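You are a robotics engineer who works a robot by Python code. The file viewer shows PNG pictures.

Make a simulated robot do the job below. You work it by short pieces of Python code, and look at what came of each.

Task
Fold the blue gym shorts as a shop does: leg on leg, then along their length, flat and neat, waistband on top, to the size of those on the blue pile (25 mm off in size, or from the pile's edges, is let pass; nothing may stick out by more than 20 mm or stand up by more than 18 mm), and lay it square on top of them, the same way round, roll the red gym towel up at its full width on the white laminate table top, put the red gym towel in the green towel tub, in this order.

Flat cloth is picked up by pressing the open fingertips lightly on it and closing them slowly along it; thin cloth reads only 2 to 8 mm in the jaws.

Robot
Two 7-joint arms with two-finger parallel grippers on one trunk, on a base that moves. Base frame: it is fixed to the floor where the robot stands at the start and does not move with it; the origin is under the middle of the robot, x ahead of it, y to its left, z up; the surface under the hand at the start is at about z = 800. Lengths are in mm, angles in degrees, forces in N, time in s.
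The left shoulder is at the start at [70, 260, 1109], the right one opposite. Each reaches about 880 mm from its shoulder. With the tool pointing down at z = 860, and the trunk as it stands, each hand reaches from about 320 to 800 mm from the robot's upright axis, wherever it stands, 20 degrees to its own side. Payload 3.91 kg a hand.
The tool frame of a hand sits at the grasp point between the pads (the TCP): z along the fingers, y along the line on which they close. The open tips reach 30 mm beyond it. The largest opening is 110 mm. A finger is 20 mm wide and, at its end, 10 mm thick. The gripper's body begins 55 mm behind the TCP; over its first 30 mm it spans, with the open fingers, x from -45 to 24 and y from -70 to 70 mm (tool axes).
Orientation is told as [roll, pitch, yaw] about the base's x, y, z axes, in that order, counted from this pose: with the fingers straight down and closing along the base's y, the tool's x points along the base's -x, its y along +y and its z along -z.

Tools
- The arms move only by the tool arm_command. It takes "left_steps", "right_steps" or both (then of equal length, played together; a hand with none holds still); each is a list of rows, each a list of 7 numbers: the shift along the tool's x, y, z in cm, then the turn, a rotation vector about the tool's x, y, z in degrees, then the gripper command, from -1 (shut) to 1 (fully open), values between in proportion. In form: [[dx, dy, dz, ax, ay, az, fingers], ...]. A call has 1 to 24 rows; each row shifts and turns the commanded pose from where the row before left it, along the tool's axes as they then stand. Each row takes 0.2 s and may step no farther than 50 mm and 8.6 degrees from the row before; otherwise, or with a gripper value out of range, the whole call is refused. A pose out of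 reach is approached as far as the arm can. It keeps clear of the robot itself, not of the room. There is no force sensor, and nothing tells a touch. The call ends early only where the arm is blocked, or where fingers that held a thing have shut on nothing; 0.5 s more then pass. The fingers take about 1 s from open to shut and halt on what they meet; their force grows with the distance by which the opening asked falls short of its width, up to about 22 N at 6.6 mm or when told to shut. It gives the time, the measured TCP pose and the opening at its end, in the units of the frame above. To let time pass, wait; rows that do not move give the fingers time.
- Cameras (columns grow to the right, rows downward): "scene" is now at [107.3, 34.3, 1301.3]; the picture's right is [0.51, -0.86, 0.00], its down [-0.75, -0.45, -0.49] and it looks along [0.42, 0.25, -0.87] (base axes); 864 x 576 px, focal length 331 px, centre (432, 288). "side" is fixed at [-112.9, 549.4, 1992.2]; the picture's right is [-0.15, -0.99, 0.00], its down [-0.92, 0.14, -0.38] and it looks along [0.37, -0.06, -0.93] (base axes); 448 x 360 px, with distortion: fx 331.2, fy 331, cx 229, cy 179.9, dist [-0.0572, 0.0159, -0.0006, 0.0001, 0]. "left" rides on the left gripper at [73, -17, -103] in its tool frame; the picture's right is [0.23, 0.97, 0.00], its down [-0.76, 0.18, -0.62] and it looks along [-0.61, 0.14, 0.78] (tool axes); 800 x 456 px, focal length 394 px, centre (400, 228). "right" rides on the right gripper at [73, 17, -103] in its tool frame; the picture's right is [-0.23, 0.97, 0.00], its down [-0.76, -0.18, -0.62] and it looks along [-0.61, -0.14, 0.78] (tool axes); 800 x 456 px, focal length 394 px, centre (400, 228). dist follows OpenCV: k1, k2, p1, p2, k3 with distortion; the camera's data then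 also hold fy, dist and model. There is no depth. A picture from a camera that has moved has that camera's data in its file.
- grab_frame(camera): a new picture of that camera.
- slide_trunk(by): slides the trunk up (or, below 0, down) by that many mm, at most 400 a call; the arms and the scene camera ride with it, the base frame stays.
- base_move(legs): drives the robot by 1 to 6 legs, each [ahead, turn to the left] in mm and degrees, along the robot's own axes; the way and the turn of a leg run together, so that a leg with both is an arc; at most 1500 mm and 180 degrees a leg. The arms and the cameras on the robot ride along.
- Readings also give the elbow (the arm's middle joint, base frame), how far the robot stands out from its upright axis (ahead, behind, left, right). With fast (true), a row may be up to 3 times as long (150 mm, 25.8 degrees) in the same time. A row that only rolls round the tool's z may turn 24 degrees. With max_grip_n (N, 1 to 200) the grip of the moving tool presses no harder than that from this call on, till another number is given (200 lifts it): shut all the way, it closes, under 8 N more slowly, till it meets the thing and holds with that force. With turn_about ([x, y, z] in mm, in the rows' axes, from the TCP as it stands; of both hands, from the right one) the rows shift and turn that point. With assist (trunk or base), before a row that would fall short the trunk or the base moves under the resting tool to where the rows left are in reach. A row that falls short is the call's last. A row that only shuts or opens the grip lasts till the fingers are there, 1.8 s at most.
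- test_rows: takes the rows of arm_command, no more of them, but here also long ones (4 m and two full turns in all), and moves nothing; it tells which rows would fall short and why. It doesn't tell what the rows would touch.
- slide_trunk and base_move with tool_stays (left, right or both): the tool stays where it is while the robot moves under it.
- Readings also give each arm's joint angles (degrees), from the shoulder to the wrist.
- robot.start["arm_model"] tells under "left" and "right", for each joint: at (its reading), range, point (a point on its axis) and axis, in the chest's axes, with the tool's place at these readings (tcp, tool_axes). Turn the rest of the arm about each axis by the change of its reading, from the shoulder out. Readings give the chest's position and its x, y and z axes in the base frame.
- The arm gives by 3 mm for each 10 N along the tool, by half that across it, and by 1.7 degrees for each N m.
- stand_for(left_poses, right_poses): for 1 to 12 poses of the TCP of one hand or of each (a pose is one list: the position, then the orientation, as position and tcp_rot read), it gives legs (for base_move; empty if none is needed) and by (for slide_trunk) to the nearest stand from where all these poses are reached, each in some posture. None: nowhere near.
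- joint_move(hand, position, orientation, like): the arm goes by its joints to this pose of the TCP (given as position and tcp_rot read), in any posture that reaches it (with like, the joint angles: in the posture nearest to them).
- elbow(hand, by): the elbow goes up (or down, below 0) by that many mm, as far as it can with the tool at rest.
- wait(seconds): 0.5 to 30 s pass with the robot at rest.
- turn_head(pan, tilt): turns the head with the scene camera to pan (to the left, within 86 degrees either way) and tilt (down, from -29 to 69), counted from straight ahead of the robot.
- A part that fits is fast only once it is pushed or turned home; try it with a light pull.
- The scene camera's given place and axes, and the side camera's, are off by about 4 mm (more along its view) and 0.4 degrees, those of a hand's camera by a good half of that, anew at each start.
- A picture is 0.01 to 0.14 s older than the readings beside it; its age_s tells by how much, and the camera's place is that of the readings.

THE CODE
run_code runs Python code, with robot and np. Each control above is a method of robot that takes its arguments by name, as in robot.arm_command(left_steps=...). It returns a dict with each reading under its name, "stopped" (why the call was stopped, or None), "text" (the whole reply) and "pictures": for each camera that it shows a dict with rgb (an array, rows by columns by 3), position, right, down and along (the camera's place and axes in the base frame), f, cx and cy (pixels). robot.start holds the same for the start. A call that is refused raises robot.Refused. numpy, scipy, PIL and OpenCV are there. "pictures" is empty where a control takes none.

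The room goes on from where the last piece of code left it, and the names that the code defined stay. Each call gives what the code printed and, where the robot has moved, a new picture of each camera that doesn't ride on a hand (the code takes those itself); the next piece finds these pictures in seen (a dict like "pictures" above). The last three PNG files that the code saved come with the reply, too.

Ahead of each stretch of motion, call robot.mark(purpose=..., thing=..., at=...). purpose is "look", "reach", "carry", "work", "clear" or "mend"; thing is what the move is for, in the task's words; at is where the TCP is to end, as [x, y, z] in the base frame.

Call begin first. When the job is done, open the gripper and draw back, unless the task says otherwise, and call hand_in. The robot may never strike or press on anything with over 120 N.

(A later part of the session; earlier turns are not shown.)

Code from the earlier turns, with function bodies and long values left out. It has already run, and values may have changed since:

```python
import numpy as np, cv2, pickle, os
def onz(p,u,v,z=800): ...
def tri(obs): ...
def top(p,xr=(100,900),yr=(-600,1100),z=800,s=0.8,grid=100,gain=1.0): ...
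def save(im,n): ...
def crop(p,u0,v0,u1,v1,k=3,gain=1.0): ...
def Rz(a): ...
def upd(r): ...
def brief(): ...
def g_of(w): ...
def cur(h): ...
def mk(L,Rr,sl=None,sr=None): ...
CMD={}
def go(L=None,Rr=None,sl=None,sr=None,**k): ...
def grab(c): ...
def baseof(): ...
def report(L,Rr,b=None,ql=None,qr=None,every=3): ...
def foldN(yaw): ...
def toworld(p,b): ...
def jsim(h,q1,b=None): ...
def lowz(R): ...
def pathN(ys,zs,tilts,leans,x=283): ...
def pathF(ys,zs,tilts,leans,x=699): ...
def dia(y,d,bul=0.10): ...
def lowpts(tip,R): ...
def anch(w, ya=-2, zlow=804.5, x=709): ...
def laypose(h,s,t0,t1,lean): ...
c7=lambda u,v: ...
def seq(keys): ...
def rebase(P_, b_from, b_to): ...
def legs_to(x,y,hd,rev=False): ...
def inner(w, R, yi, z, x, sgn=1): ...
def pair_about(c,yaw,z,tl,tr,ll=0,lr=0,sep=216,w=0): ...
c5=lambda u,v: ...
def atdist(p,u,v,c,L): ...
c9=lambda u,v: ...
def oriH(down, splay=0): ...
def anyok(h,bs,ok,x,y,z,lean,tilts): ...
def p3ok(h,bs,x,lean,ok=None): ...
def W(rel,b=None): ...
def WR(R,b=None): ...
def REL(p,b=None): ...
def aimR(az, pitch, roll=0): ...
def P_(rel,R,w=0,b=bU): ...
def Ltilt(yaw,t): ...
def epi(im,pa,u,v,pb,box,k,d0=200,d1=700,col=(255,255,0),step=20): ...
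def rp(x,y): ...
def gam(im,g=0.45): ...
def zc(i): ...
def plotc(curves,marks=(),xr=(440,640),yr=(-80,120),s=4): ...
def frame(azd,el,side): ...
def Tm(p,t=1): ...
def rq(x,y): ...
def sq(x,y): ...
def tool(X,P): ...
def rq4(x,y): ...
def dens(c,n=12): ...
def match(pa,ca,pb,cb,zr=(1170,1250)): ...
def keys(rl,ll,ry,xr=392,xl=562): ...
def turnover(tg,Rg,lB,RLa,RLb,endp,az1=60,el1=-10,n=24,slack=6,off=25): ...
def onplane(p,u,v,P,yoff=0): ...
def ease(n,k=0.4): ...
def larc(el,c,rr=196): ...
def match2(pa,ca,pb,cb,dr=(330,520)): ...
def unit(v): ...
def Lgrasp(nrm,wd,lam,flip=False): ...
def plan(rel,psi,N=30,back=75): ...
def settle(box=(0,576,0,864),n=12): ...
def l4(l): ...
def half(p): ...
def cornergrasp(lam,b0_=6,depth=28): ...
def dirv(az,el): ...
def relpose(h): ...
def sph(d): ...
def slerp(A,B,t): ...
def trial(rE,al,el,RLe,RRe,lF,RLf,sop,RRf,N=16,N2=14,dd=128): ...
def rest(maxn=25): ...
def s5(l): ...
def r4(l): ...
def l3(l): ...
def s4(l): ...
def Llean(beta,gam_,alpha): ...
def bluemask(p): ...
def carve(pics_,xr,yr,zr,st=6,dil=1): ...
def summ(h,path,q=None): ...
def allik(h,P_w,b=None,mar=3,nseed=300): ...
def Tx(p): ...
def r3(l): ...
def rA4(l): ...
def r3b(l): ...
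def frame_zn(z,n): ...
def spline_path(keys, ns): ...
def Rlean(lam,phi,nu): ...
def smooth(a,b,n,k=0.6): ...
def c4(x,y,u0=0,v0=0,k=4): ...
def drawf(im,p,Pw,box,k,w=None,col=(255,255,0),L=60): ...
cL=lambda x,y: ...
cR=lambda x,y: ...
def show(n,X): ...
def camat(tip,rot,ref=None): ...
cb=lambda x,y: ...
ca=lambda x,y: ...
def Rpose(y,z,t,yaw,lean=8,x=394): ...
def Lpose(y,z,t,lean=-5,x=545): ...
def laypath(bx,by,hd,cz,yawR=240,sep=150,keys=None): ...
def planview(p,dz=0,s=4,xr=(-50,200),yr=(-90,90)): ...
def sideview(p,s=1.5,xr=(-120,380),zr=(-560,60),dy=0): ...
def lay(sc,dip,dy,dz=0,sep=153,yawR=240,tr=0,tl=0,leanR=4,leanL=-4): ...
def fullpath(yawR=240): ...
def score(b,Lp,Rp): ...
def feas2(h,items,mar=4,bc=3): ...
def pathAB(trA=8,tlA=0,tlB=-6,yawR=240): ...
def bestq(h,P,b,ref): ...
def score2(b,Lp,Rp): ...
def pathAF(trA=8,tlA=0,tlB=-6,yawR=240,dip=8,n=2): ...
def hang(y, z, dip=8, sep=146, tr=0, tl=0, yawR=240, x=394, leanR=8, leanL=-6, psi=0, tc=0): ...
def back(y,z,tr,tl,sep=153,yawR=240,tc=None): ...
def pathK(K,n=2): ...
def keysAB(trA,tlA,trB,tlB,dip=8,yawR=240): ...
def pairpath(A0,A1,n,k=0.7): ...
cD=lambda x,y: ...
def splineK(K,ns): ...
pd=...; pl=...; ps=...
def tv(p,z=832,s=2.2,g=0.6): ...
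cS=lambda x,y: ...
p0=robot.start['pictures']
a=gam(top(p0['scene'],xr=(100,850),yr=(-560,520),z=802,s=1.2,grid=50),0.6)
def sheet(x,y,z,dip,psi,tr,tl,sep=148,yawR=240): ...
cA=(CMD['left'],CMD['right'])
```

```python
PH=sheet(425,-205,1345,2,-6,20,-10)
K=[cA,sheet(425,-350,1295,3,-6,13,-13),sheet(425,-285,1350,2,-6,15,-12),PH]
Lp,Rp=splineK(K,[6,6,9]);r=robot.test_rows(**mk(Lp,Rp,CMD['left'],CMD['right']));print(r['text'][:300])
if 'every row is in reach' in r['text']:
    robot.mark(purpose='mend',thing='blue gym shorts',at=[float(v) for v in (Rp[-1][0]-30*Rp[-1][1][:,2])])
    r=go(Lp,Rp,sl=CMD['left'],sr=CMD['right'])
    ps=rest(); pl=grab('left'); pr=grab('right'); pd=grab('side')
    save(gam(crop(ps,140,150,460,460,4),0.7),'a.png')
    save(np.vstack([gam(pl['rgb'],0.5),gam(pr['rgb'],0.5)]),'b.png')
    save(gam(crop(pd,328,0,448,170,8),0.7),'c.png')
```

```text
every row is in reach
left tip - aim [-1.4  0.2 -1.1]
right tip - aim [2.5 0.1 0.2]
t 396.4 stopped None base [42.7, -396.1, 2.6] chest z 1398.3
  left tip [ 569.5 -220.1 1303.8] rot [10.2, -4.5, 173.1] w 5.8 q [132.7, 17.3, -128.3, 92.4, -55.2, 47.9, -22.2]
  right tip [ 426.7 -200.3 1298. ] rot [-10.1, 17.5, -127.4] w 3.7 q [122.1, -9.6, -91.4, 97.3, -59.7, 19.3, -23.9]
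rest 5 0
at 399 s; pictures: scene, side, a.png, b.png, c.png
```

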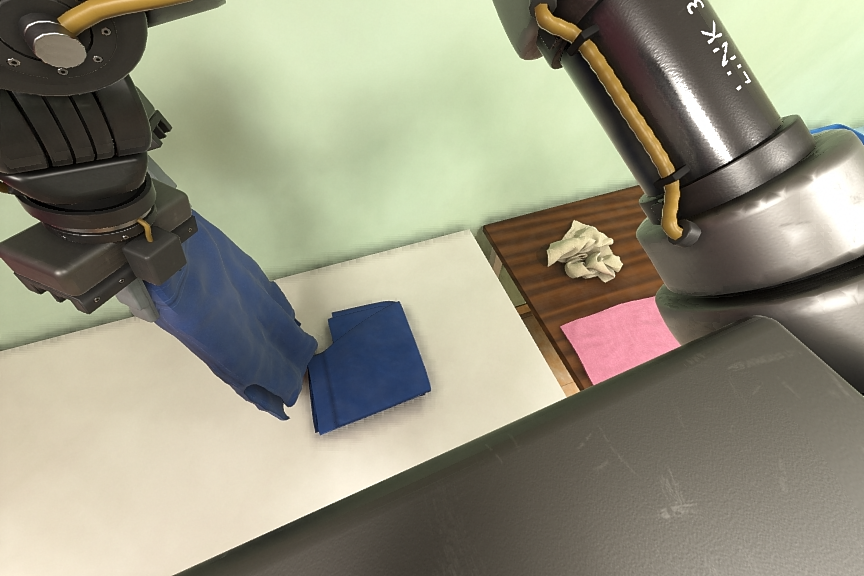

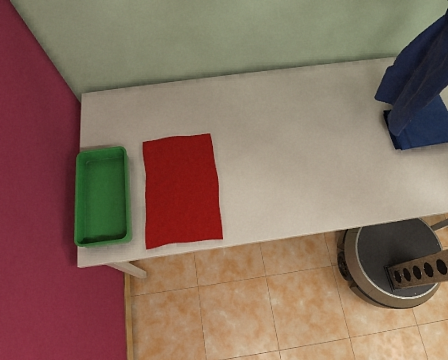

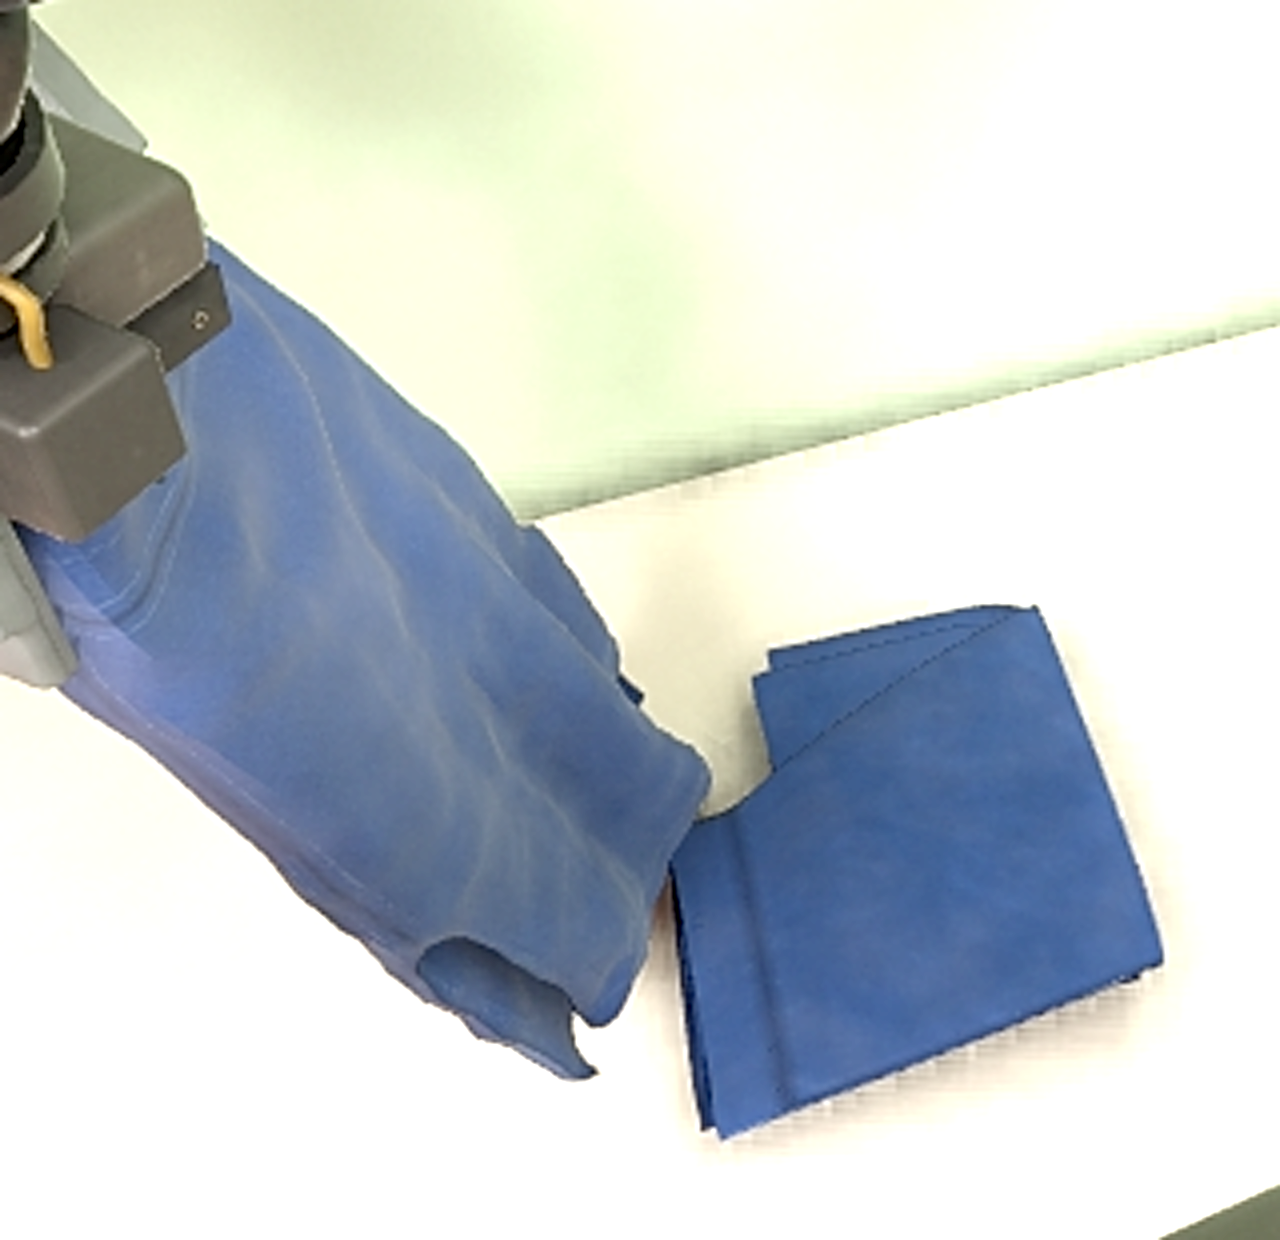

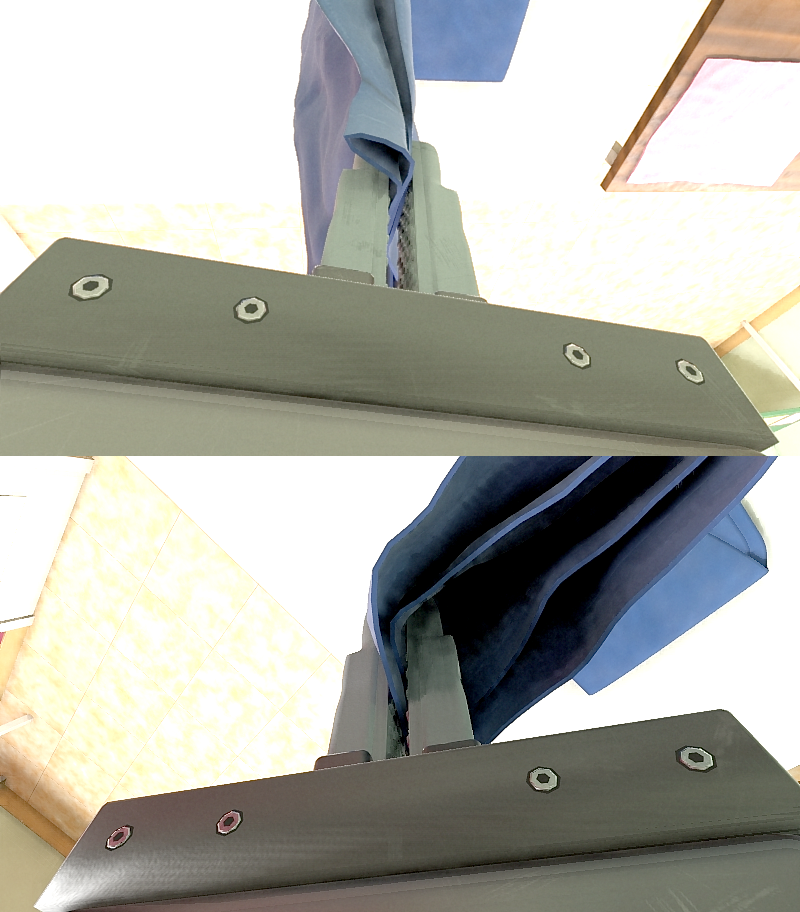

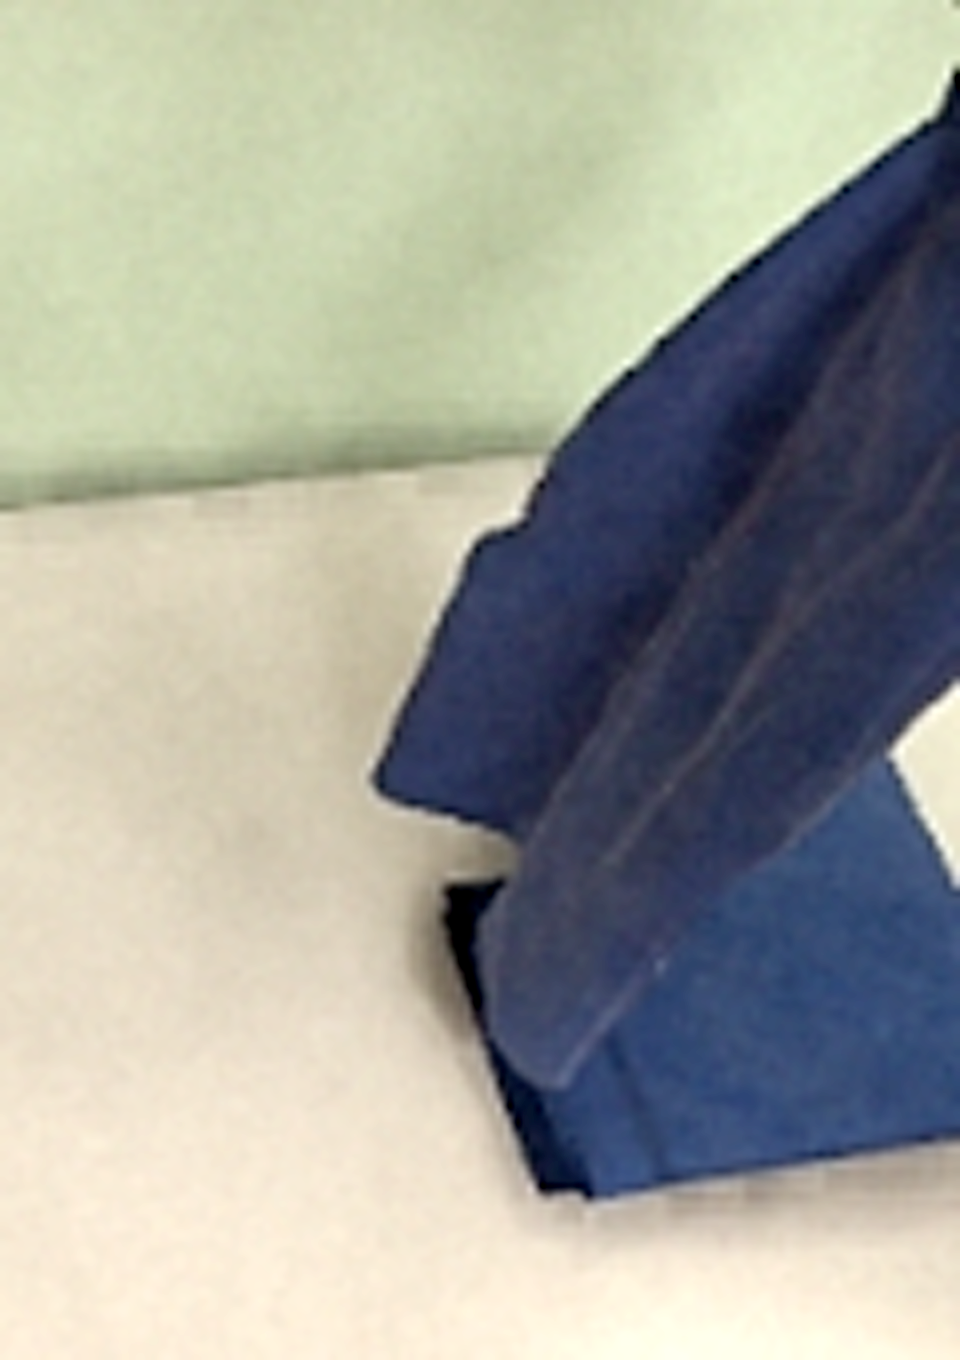

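```python
cS=lambda x,y:(140+x/4,150+y/4);cD=lambda x,y:(328+x/8,y/8)
print('near inner corner',tri([(ps,*cS(595,1073)),(pd,*cD(560,1087))]))
im=gam(crop(pd,328,0,448,170,8),0.7)
for q,c in [((595,1073),(255,255,0)),((600,1025),(0,255,0)),((640,930),(255,0,0)),((708,780),(255,0,255)),((640,698),(0,255,255)),((535,527),(255,255,255)),((480,1038),(255,128,0))]: epi(im,ps,*cS(*q),pd,(328,0),8,600,1000,col=c,step=50)
save(im,'a.png')
im=gam(crop(ps,220,250,340,440,7),0.6)
for q,c in [((560,1087),(255,255,0)),((480,950),(0,255,0)),((375,785),(255,0,0)),((520,838),(255,0,255)),((480,545),(0,255,255)),((660,965),(255,255,255))]: epi(im,pd,*cD(*q),ps,(220,250),7,1300,1560,col=c,step=20)
save(im,'b.png')
for q in [(595,1073),(600,1025),(640,930),(708,780),(640,698)]:
    print(q,[onz(ps,*cS(*q),z).round().tolist() for z in (840,860,880)])
for q in [(560,1087),(480,950),(520,838),(375,785)]:
    print(q,[onz(pd,*cD(*q),z).round().tolist() for z in (840,860,880)])
```

```text
near inner corner (array([ 420.6, -193.6,  883. ]), [1.5, 1.5])
(595, 1073) [[438.0, -180.0, 840.0], [431.0, -186.0, 860.0], [423.0, -192.0, 880.0]]
(600, 1025) [[463.0, -185.0, 840.0], [455.0, -191.0, 860.0], [447.0, -197.0, 880.0]]
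(640, 930) [[511.0, -212.0, 840.0], [502.0, -218.0, 860.0], [492.0, -223.0, 880.0]]
(708, 780) [[594.0, -263.0, 840.0], [582.0, -267.0, 860.0], [571.0, -271.0, 880.0]]
(640, 698) [[667.0, -230.0, 840.0], [654.0, -235.0, 860.0], [640.0, -240.0, 880.0]]
(560, 1087) [[440.0, -222.0, 840.0], [430.0, -209.0, 860.0], [420.0, -195.0, 880.0]]
(480, 950) [[523.0, -208.0, 840.0], [512.0, -195.0, 860.0], [501.0, -182.0, 880.0]]
(520, 838) [[587.0, -253.0, 840.0], [574.0, -239.0, 860.0], [562.0, -225.0, 880.0]]
(375, 785) [[630.0, -187.0, 840.0], [617.0, -174.0, 860.0], [604.0, -161.0, 880.0]]
at 399 s; pictures: a.png, b.png
```

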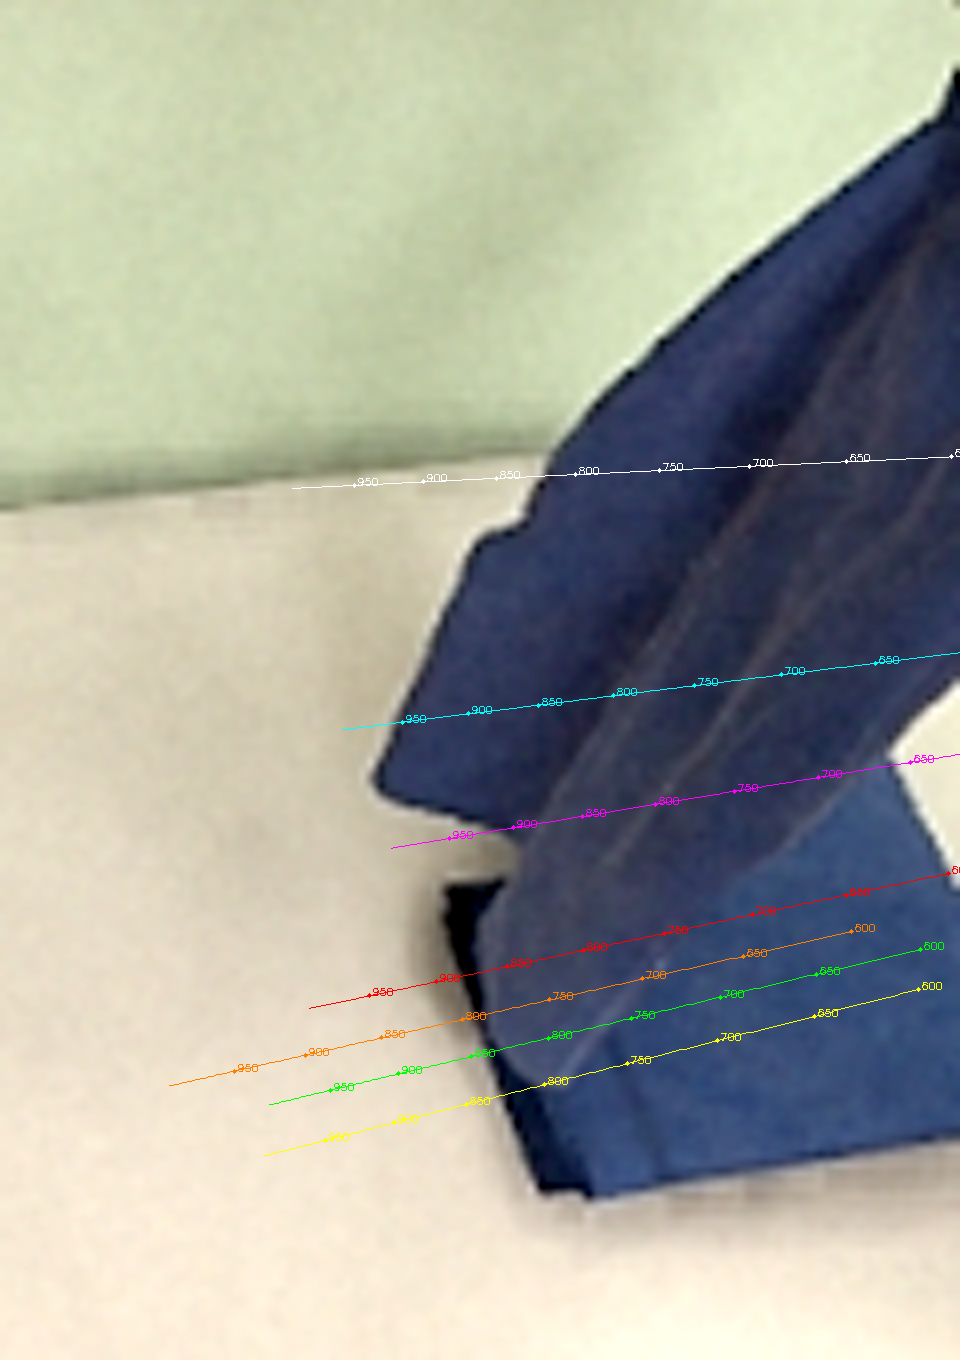

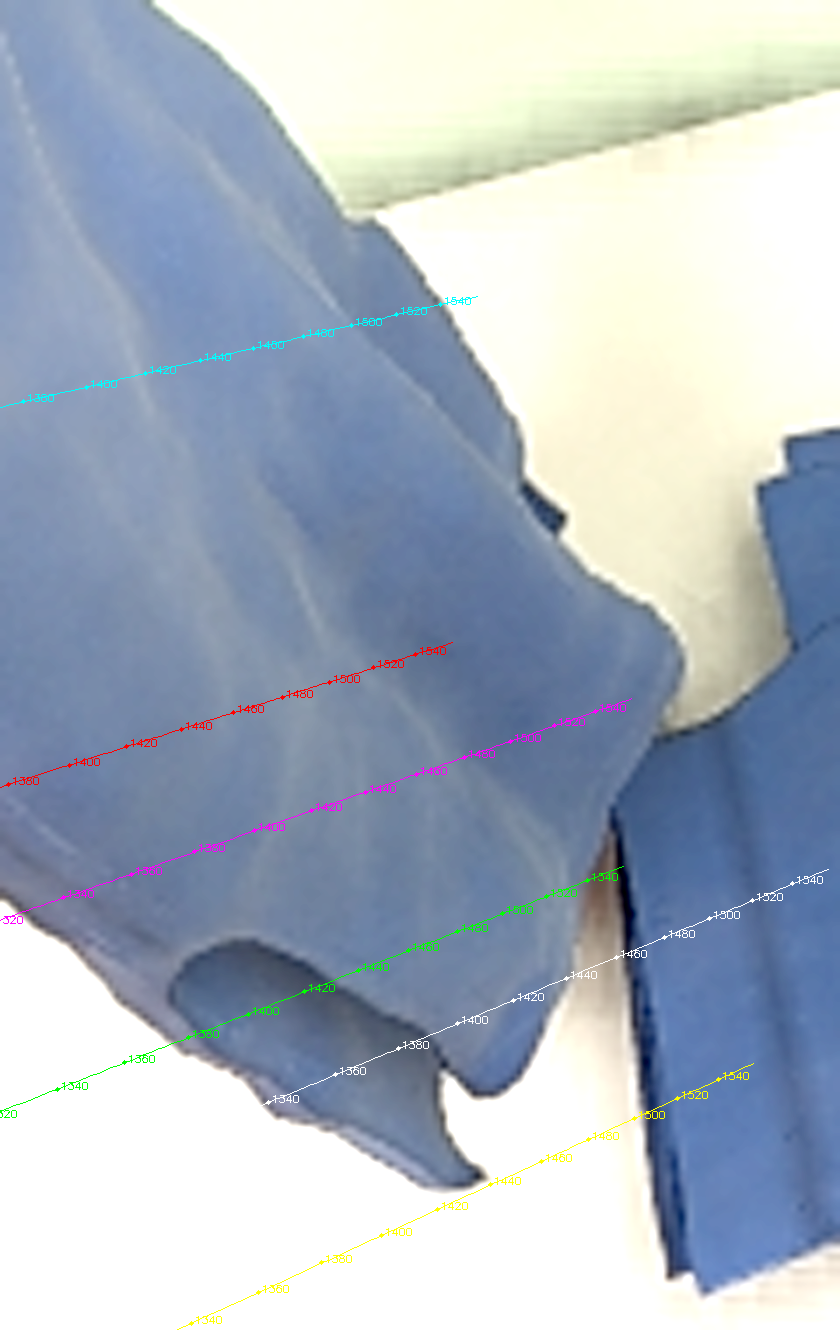

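```python
cA=(CMD['left'],CMD['right'])
for y0,tr in[(-150,28),(-130,32),(-110,35)]:
    K=[cA,sheet(462,y0,1340,8,-5,tr,-8),sheet(460,y0,1312,8,-7,tr,-8),sheet(448,y0-8,1268,5,-15,tr,-6),sheet(438,y0-60,1236,3,-12,tr-4,-6)]
    Lp,Rp=splineK(K,[7,3,6,6]);r=robot.test_rows(**mk(Lp,Rp,CMD['left'],CMD['right']));print(y0,r['text'][:400]);report(Lp,Rp,every=7)
```

```text
-150 every row is in reach
0 [131, 18, -127, 89, -61, 48, -28] 0 [123, -11, -95, 94, -55, 22, -25] 0 pair 46 body 71 12
7 [126, 15, -133, 76, -68, 54, -43] 0 [118, -13, -98, 85, -47, 23, -31] 0 pair 38 body 67 15
14 [121, 16, -128, 85, -64, 42, -40] 0 [111, -13, -97, 93, -52, 6, -22] 0 pair 45 body 72 20
21 [118, 14, -123, 90, -61, 34, -29] 0 [109, -9, -99, 103, -54, 1, -20] 0 pair 47 body 70 29
-130 every row is in reach
0 [131, 19, -127, 89, -61, 48, -29] 0 [123, -11, -95, 93, -55, 21, -25] 0 pair 46 body 72 11
7 [126, 16, -134, 76, -69, 54, -46] 0 [116, -13, -96, 84, -46, 19, -32] 0 pair 41 body 71 16
14 [122, 18, -128, 86, -65, 42, -43] 0 [109, -14, -95, 92, -51, 2, -23] 0 pair 44 body 76 20
21 [118, 16, -123, 91, -62, 34, -31] 0 [106, -10, -97, 102, -54, -3, -21] 0 pair 45 body 74 29
-110 every row is in reach
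0 [131, 19, -127, 89, -62, 48, -29] 0 [123, -12, -95, 93, -54, 21, -25] 0 pair 46 body 73 10
7 [126, 18, -135, 75, -71, 54, -50] 0 [114, -15, -96, 82, -44, 17, -33] 0 pair 42 body 74 15
14 [122, 20, -129, 86, -66, 42, -45] 0 [106, -15, -94, 89, -51, -1, -25] 0 pair 43 body 80 20
21 [118, 19, -124, 92, -62, 33, -33] 0 [104, -11, -96, 100, -54, -6, -23] 0 pair 44 body 78 29
at 399 s; pictures: scene, side
```

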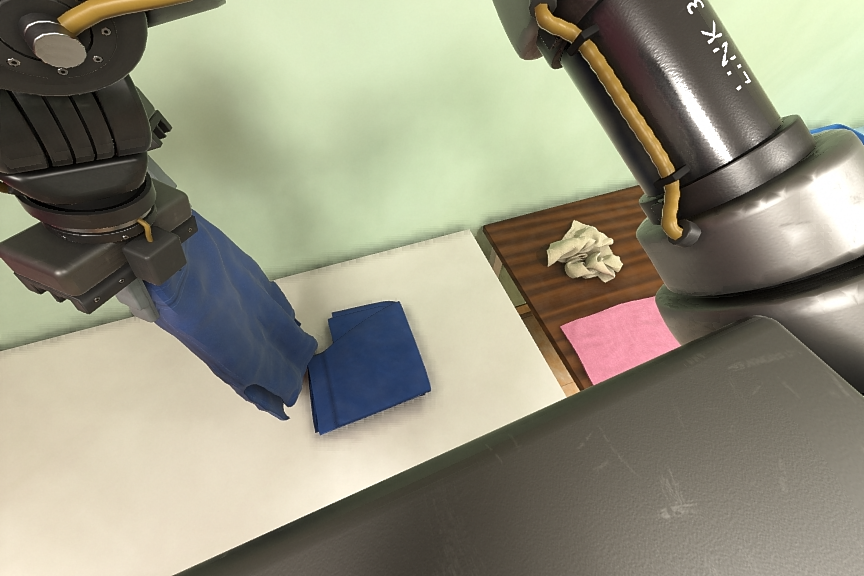

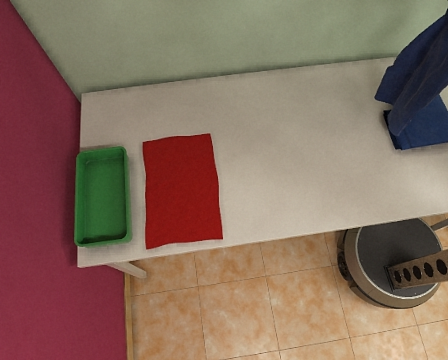

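```python
def keysDrag(tr,tl,y0=-150):
    return [sheet(462,y0,1340,8,-5,tr,tl),sheet(460,y0,1312,8,-7,tr,tl),sheet(448,y0-8,1268,5,-15,tr,tl),sheet(438,y0-60,1236,3,-12,tr,tl),sheet(420,-300,1262,0,-5,tr,tl),sheet(410,-375,1258,-1,-3,tr,tl)]
def keysLay(tr,tl): return [sheet(410,-375,1258,-1,-3,tr,tl),sheet(402,-440,1190,-2,-1,tr,tl),sheet(397,-500,1120,-2.7,0,tr,tl)]
def keysBack(tr,tl): return [sheet(397,-500,1120,-2.7,0,0,-10),back(-430,1085,0,-15),back(-340,1000,tr,tl),back(-262,892,tr,tl)]
for b in [(43,-396,12,1399),(43,-396,18,1399),(43,-396,24,1399)]:
    for tr,tl in[(3,-25),(3,-40)]:
        print(b,tr,tl,score2(b,*pathK(keysDrag(tr,tl)))[1])
for b in [(40,-250,-2,1399),(40,-200,-8,1399),(40,-150,-14,1399),(40,-100,-18,1399),(40,-100,-22,1399),(40,-50,-24,1399),(40,-50,-28,1399),(40,0,-33,1399)]:
    for tr,tl in[(2,-15)]:
        print(b,tr,tl,'drag',score2(b,*pathK(keysDrag(tr,tl)))[1],'| lay',score2(b,*pathK(keysLay(tr,tl-5)))[1])
```

```text
(43, -396, 12, 1399) 3 -25 none right
(43, -396, 12, 1399) 3 -40 none right
(43, -396, 18, 1399) 3 -25 err 0@6 pair -3@2 bodyL 33@10 bodyR 8@1
(43, -396, 18, 1399) 3 -40 err 0@10 pair 16@0 bodyL 54@10 bodyR 8@1
(43, -396, 24, 1399) 3 -25 none left
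(43, -396, 24, 1399) 3 -40 err 0@10 pair 1@0 bodyL 37@10 bodyR 19@0
(40, -250, -2, 1399) 2 -15 drag err 0@5 pair 42@10 bodyL 26@10 bodyR 2@1 | lay err 8@4 pair 42@4 bodyL 15@4 bodyR 67@0
(40, -200, -8, 1399) 2 -15 drag err 0@9 pair 42@10 bodyL 27@10 bodyR 4@2 | lay err 14@4 pair 43@4 bodyL 15@4 bodyR 72@0
(40, -150, -14, 1399) 2 -15 drag err 0@2 pair 42@10 bodyL 28@10 bodyR 4@2 | lay err 31@4 pair 40@4 bodyL 15@4 bodyR 76@0
(40, -100, -18, 1399) 2 -15 drag err 0@2 pair 42@10 bodyL 23@10 bodyR 9@1 | lay err 67@4 pair 30@4 bodyL 14@3 bodyR 82@0
(40, -100, -22, 1399) 2 -15 drag err 0@10 pair 42@10 bodyL 34@10 bodyR 0@1 | lay err 8@4 pair 43@4 bodyL 15@4 bodyR 72@0
(40, -50, -24, 1399) 2 -15 drag err 0@4 pair 42@10 bodyL 24@10 bodyR 8@1 | lay err 40@4 pair 39@4 bodyL 14@4 bodyR 80@0
(40, -50, -28, 1399) 2 -15 drag err 0@4 pair 42@10 bodyL 35@10 bodyR -1@1 | lay err 41@4 pair 41@4 bodyL 16@4 bodyR 70@0
(40, 0, -33, 1399) 2 -15 drag err 0@1 pair 42@10 bodyL 33@10 bodyR -1@1 | lay err 26@4 pair 40@4 bodyL 15@4 bodyR 68@0
at 399 s; pictures: none, as the robot has not moved
```

```python
def keysLay(tr,tl): return [sheet(410,-375,1258,-1,-3,tr,-15),sheet(402,-440,1190,-2,-1,tr,(tl-15)/2),sheet(397,-497,1120,-2.7,0,tr,tl)]
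for b in [(40,-250,-4,1399),(40,-220,-8,1399),(40,-180,-13,1399),(40,-150,-17,1399),(40,-120,-20,1399),(60,-180,-14,1399),(20,-180,-13,1399)]:
    print(b,'\n  drag',score2(b,*pathK(keysDrag(4,-12,y0=-160)))[1],'\n  lay ',score2(b,*pathK(keysLay(0,-27)))[1],'\n  back',score2(b,*pathK(keysBack(-10,-35)[1:]))[1],'\n  back low',score2((*b[:3],1290),*pathK(keysBack(-12,-35)[1:]))[1])
```

```text
(40, -250, -4, 1399) 
  drag err 0@0 pair 42@10 bodyL 26@10 bodyR 5@1 
  lay  err 0@4 pair 42@0 bodyL 27@4 bodyR 60@0 
  back err 0@1 pair 55@0 bodyL 24@0 bodyR 17@4 
  back low err 0@4 pair 55@0 bodyL 22@0 bodyR 22@4
(40, -220, -8, 1399) 
  drag err 0@9 pair 42@10 bodyL 27@10 bodyR 5@1 
  lay  err 0@1 pair 42@0 bodyL 28@4 bodyR 62@0 
  back err 0@2 pair 55@0 bodyL 25@0 bodyR 19@4 
  back low err 0@2 pair 55@0 bodyL 23@0 bodyR 23@4
(40, -180, -13, 1399) 
  drag err 0@1 pair 42@10 bodyL 28@10 bodyR 5@2 
  lay  err 0@0 pair 42@0 bodyL 28@4 bodyR 64@0 
  back err 0@2 pair 55@0 bodyL 26@0 bodyR 22@4 
  back low err 0@1 pair 55@0 bodyL 24@0 bodyR 25@4
(40, -150, -17, 1399) 
  drag err 0@4 pair 42@10 bodyL 30@10 bodyR 5@2 
  lay  err 0@0 pair 42@0 bodyL 29@4 bodyR 65@0 
  back err 0@1 pair 55@0 bodyL 27@0 bodyR 24@4 
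  back low err 0@2 pair 55@0 bodyL 25@0 bodyR 27@4
(40, -120, -20, 1399) 
  drag err 0@9 pair 42@10 bodyL 29@10 bodyR 6@2 
  lay  err 0@3 pair 42@0 bodyL 27@4 bodyR 68@0 
  back err 0@4 pair 55@0 bodyL 26@0 bodyR 27@4 
  back low err 0@0 pair 55@0 bodyL 24@0 bodyR 30@4
(60, -180, -14, 1399) 
  drag err 0@0 pair 42@10 bodyL 31@10 bodyR 4@1 
  lay  err 0@3 pair 42@0 bodyL 31@4 bodyR 63@0 
  back err 0@0 pair 55@0 bodyL 30@0 bodyR 20@4 
  back low err 0@0 pair 55@0 bodyL 27@0 bodyR 23@4
(20, -180, -13, 1399) 
  drag err 0@6 pair 42@10 bodyL 27@10 bodyR 3@1 
  lay  err 0@0 pair 42@0 bodyL 27@4 bodyR 64@0 
  back err 0@0 pair 55@0 bodyL 24@0 bodyR 22@4 
  back low err 0@4 pair 55@0 bodyL 23@0 bodyR 26@4
at 399 s; pictures: none, as the robot has not moved
```

```python
def simlegs(b,legs):
    x,y,h=b[:3];worst=-1e9
    for a,t in legs:
        for i in range(40):
            h+=t/80;x+=a/40*np.cos(np.radians(h));y+=a/40*np.sin(np.radians(h));h+=t/80
            worst=max(worst,max((Rz(h)@np.array([cx,cy,0]))[0]+x for cx in(-195,-35) for cy in(-108,108)))
    return round(x),round(y),round(h,1),round(worst)
legs=[[-100,0],[0,70],[128,0],[92,-79]]
print(simlegs(baseof(),legs))
robot.mark(purpose='mend',thing='blue gym shorts',at=[460.,-150.,1320.])
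r=upd(robot.base_move(legs=legs));brief()
```

```text
(52, -232, -6.4, 74)
t 407.6 stopped None base [60.7, -236.6, -6.9] chest z 1398.3
  left tip [ 605.5 -149.4 1304. ] rot [10.2, -4.3, 163.7] w 5.8 q [132.7, 17.3, -128.1, 92.5, -55.4, 47.6, -22.1]
  right tip [ 466.9 -105.9 1298.5] rot [-10.1, 17.5, -137.1] w 3.5 q [122.1, -9.6, -91.3, 97.4, -59.7, 19.3, -23.7]
at 408 s; pictures: scene, side
```

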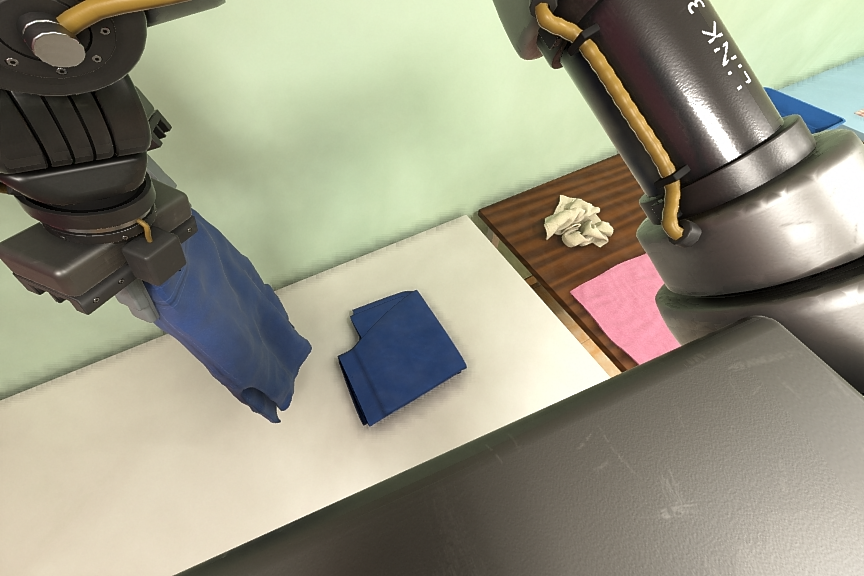

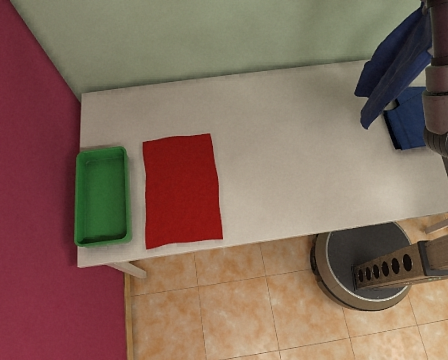

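```python
for y0,tr in[(-140,3),(-150,3),(-160,3),(-160,6)]:
    PH=sheet(462,y0,1345,8,-5,tr,-13)
    Lp,Rp=pairpath((cur('left'),cur('right')),PH,8)
    K=[PH,sheet(460,y0,1312,8,-7,tr,-13),sheet(448,y0-8,1268,5,-15,tr,-13),sheet(438,y0-55,1236,3,-12,tr,-13)]
    L2,R2=splineK(K,[3,6,6]);r=robot.test_rows(**mk(Lp+L2,Rp+R2));print(y0,tr,r['text'][:400])
    if 'every row' in r['text']: break
report(Lp+L2,Rp+R2,every=7)
```

```text
seam-level separation 145.0 148.0
-140 3 every row is in reach
0 [131, 19, -124, 93, -60, 46, -23] 0 [125, -11, -94, 97, -56, 22, -23] 0 pair 46 body 72 11
7 [127, 21, -122, 91, -60, 48, -16] 0 [132, -18, -104, 85, -58, 47, -40] 0 pair 45 body 77 -9
14 [120, 20, -119, 95, -58, 39, -17] 0 [122, -17, -101, 92, -62, 32, -29] 0 pair 43 body 79 2
21 [116, 17, -116, 97, -56, 30, -11] 0 [119, -13, -103, 104, -60, 22, -24] 0 pair 44 body 75 14
22 [115, 16, -116, 97, -56, 29, -10] 0 [119, -12, -104, 107, -59, 20, -24] 0 pair 43 body 74 17
at 412 s; pictures: scene, side
```

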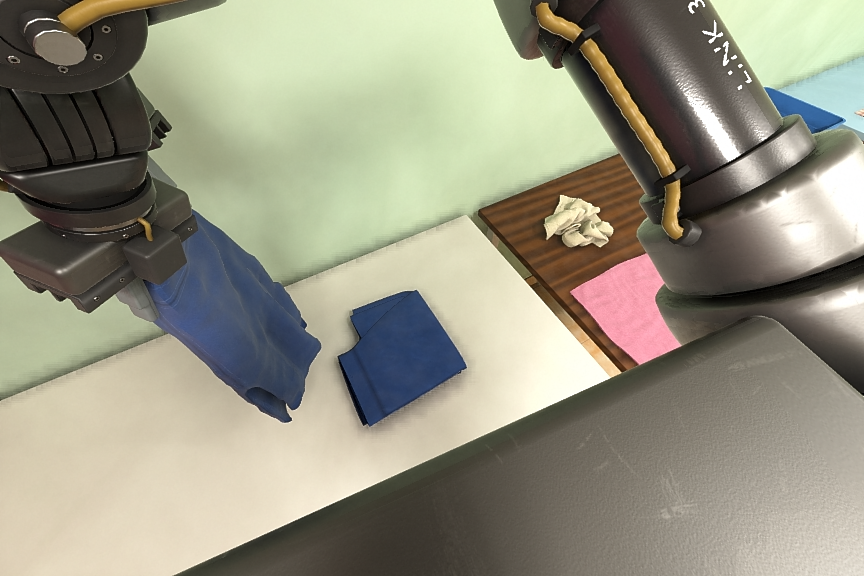

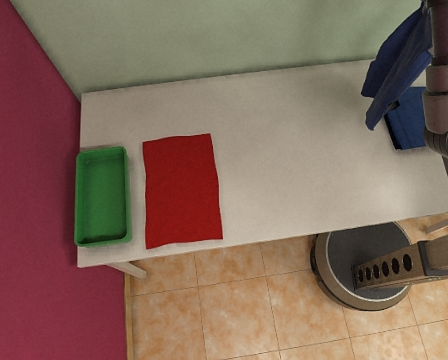

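```python
y0=-148;PH=sheet(462,y0,1345,8,-5,3,-13)
Lp,Rp=pairpath((cur('left'),cur('right')),PH,9)
r=go(Lp,Rp)
ps=rest(); pl=grab('left'); pr=grab('right'); pd=grab('side')
save(gam(crop(ps,160,170,480,460,4),0.7),'a.png')
save(np.vstack([gam(pl['rgb'],0.5),gam(pr['rgb'],0.5)]),'b.png')
save(gam(crop(pd,328,0,448,170,8),0.7),'c.png')
```

```text
seam-level separation 145.0 148.0
left tip - aim [-0.6 -0.3 -0.3]
right tip - aim [1.7 0.2 0.2]
t 414.1 stopped None base [60.7, -236.6, -6.9] chest z 1398.3
  left tip [ 602.5 -160.7 1289.4] rot [13.1, -10.1, 172.6] w 5.8 q [128.3, 18.3, -125.4, 89.9, -56.1, 49.8, -13.5]
  right tip [ 457.6 -146.6 1297.6] rot [-7.0, -0.4, -124.7] w 3.5 q [127.9, -15.8, -99.1, 84.9, -66.6, 43.2, -44.7]
rest 2 0
at 415 s; pictures: scene, side, a.png, b.png, c.png
```

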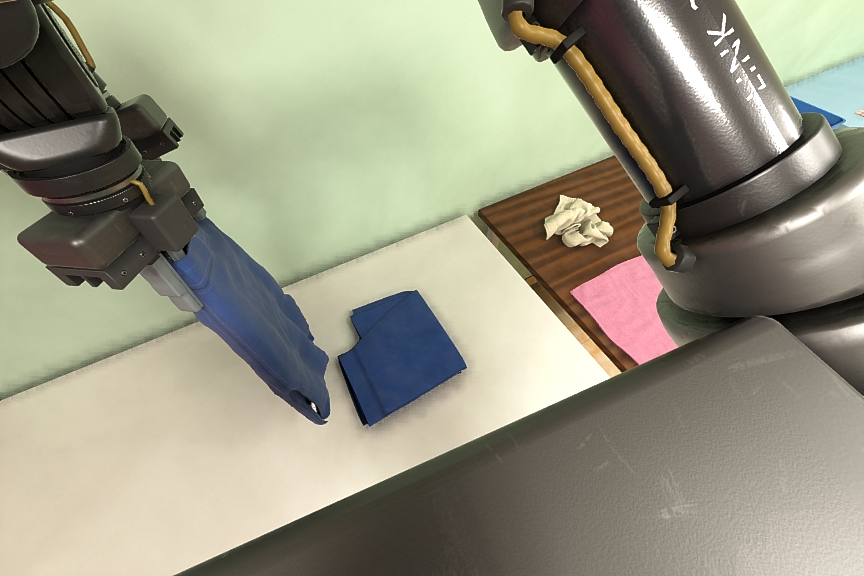

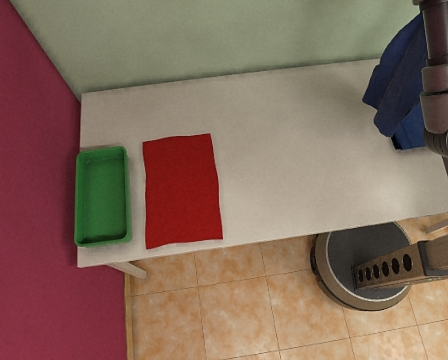

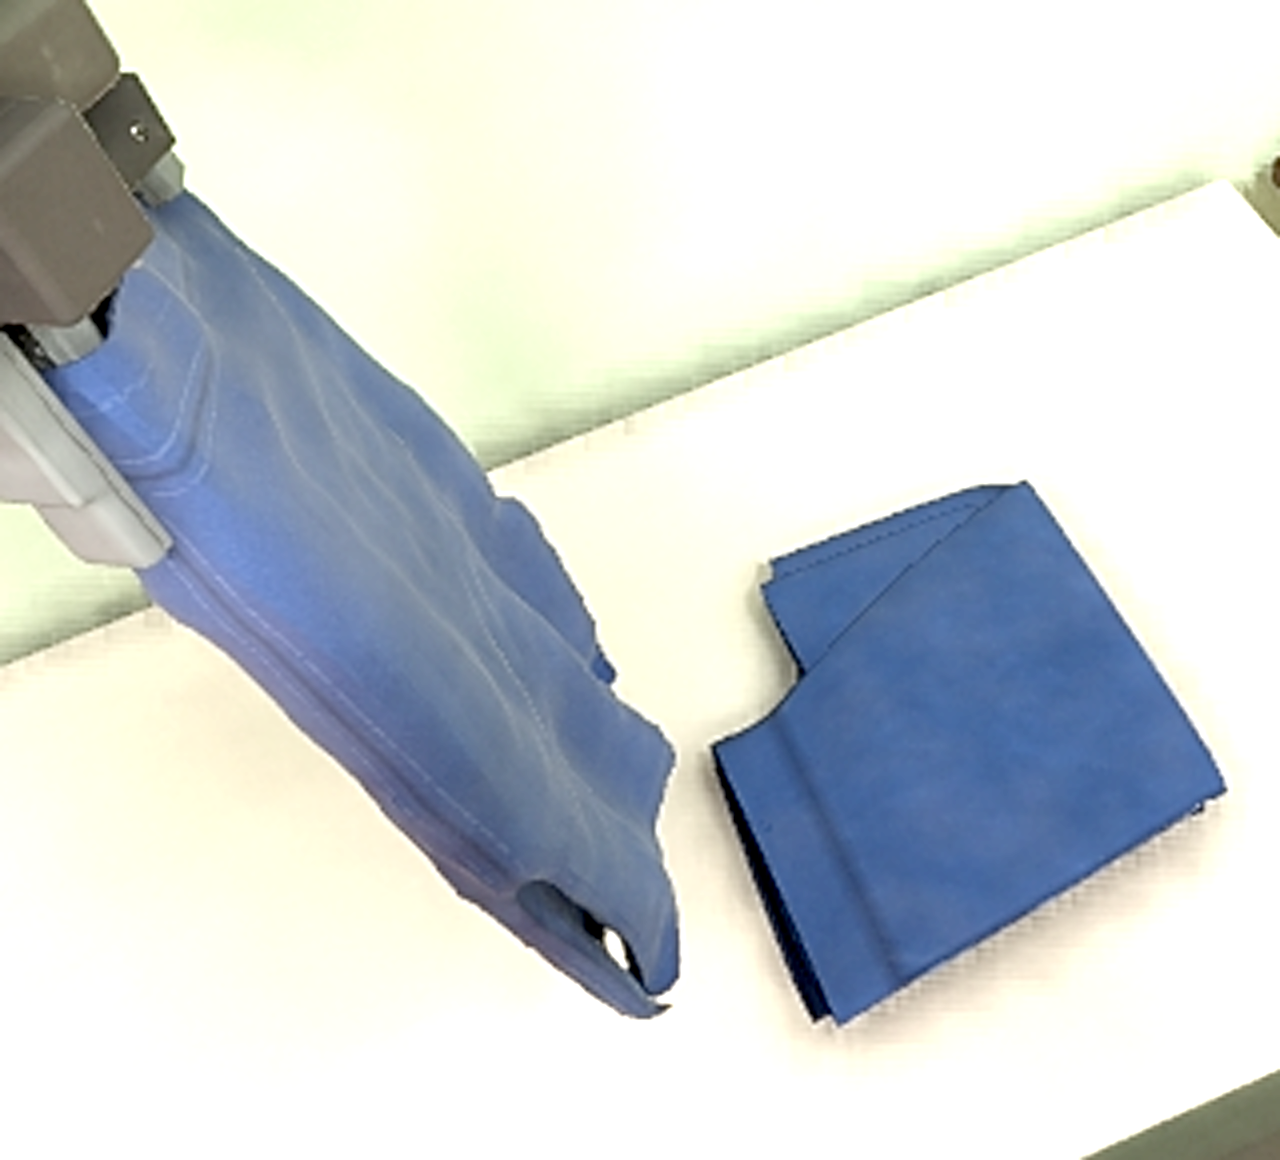

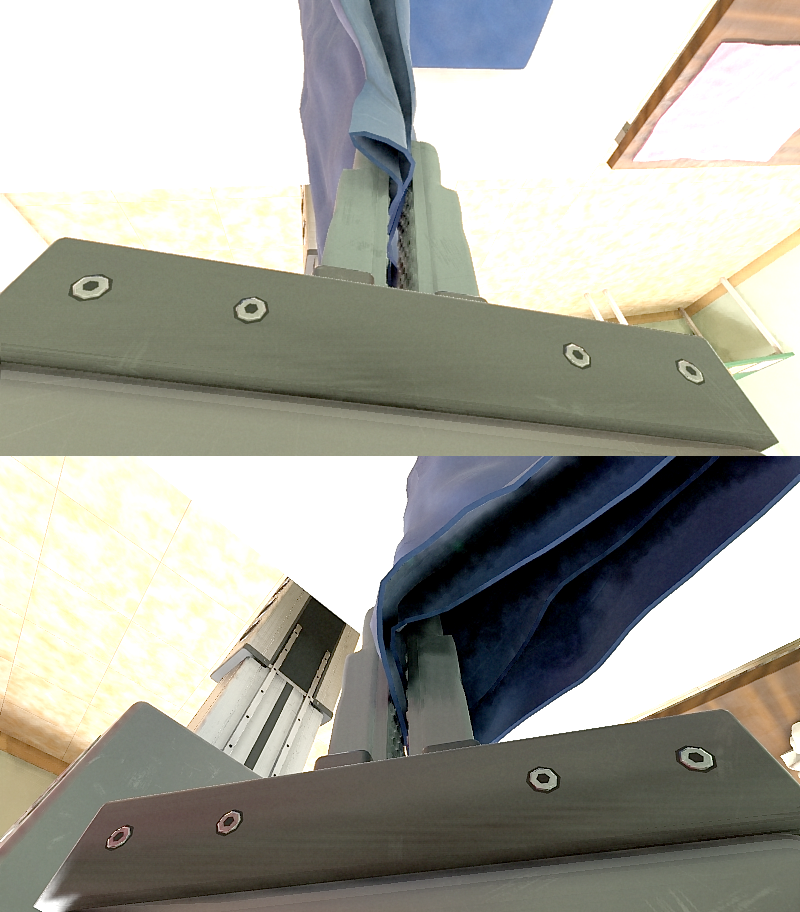

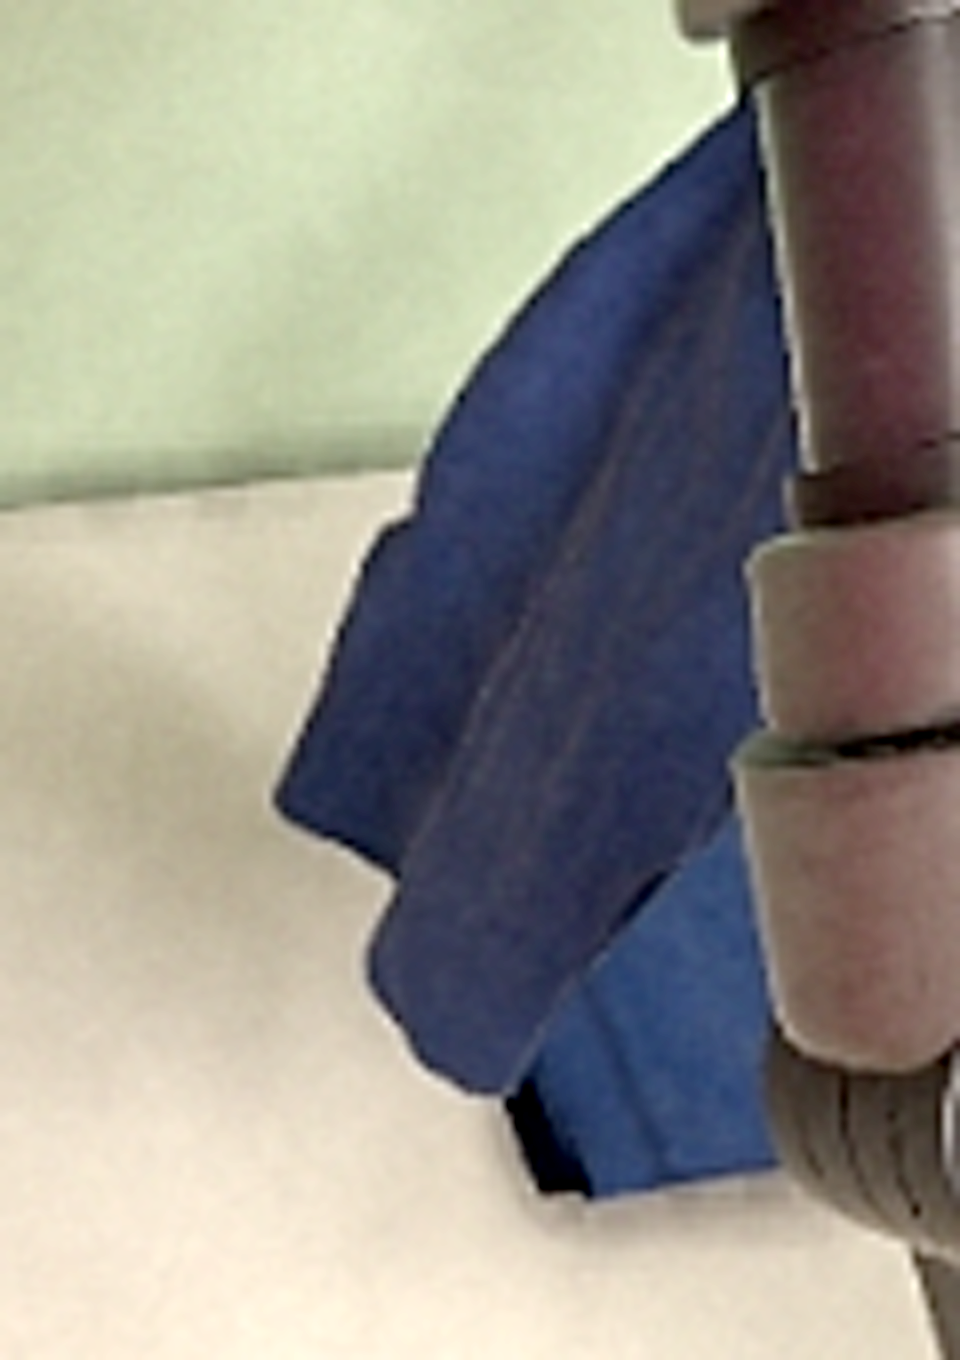

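```python
cA=(CMD['left'],CMD['right'])
K=[cA,sheet(461,y0,1314,8,-6,3,-13),sheet(450,y0-6,1268,5,-15,3,-13),sheet(440,y0-52,1244,3,-11,3,-13),sheet(432,y0-85,1232,1.5,-8,3,-13)]
Lp,Rp=splineK(K,[4,7,7,6]);r=robot.test_rows(**mk(Lp,Rp,CMD['left'],CMD['right']));print(r['text'][:400])
if 'every row is in reach' in r['text']:
    robot.mark(purpose='carry',thing='blue gym shorts',at=[float(v) for v in (Rp[-1][0]-30*Rp[-1][1][:,2])])
    r=go(Lp,Rp,sl=CMD['left'],sr=CMD['right'])
    ps=rest(); pl=grab('left'); pr=grab('right'); pd=grab('side')
    save(gam(crop(ps,220,230,480,460,5),0.7),'a.png')
    save(np.vstack([gam(pl['rgb'],0.5),gam(pr['rgb'],0.5)]),'b.png')
    save(gam(crop(pd,328,0,448,170,8),0.7),'c.png')
```

```text
every row is in reach
left tip - aim [-1.1 -0.6 -0.1]
right tip - aim [ 1.6 -0.6  0.9]
t 420.6 stopped None base [60.7, -236.6, -6.9] chest z 1398.2
  left tip [ 576.5 -254.1 1193. ] rot [12.8, -3.7, 171.0] w 5.8 q [117.6, 11.0, -119.5, 96.9, -49.2, 28.6, -0.8]
  right tip [ 432.9 -232.8 1184.9] rot [-1.1, 3.0, -128.1] w 3.5 q [115.8, -5.4, -101.4, 113.8, -64.4, 15.9, -27.9]
rest 2 0
at 421 s; pictures: scene, side, a.png, b.png, c.png
```

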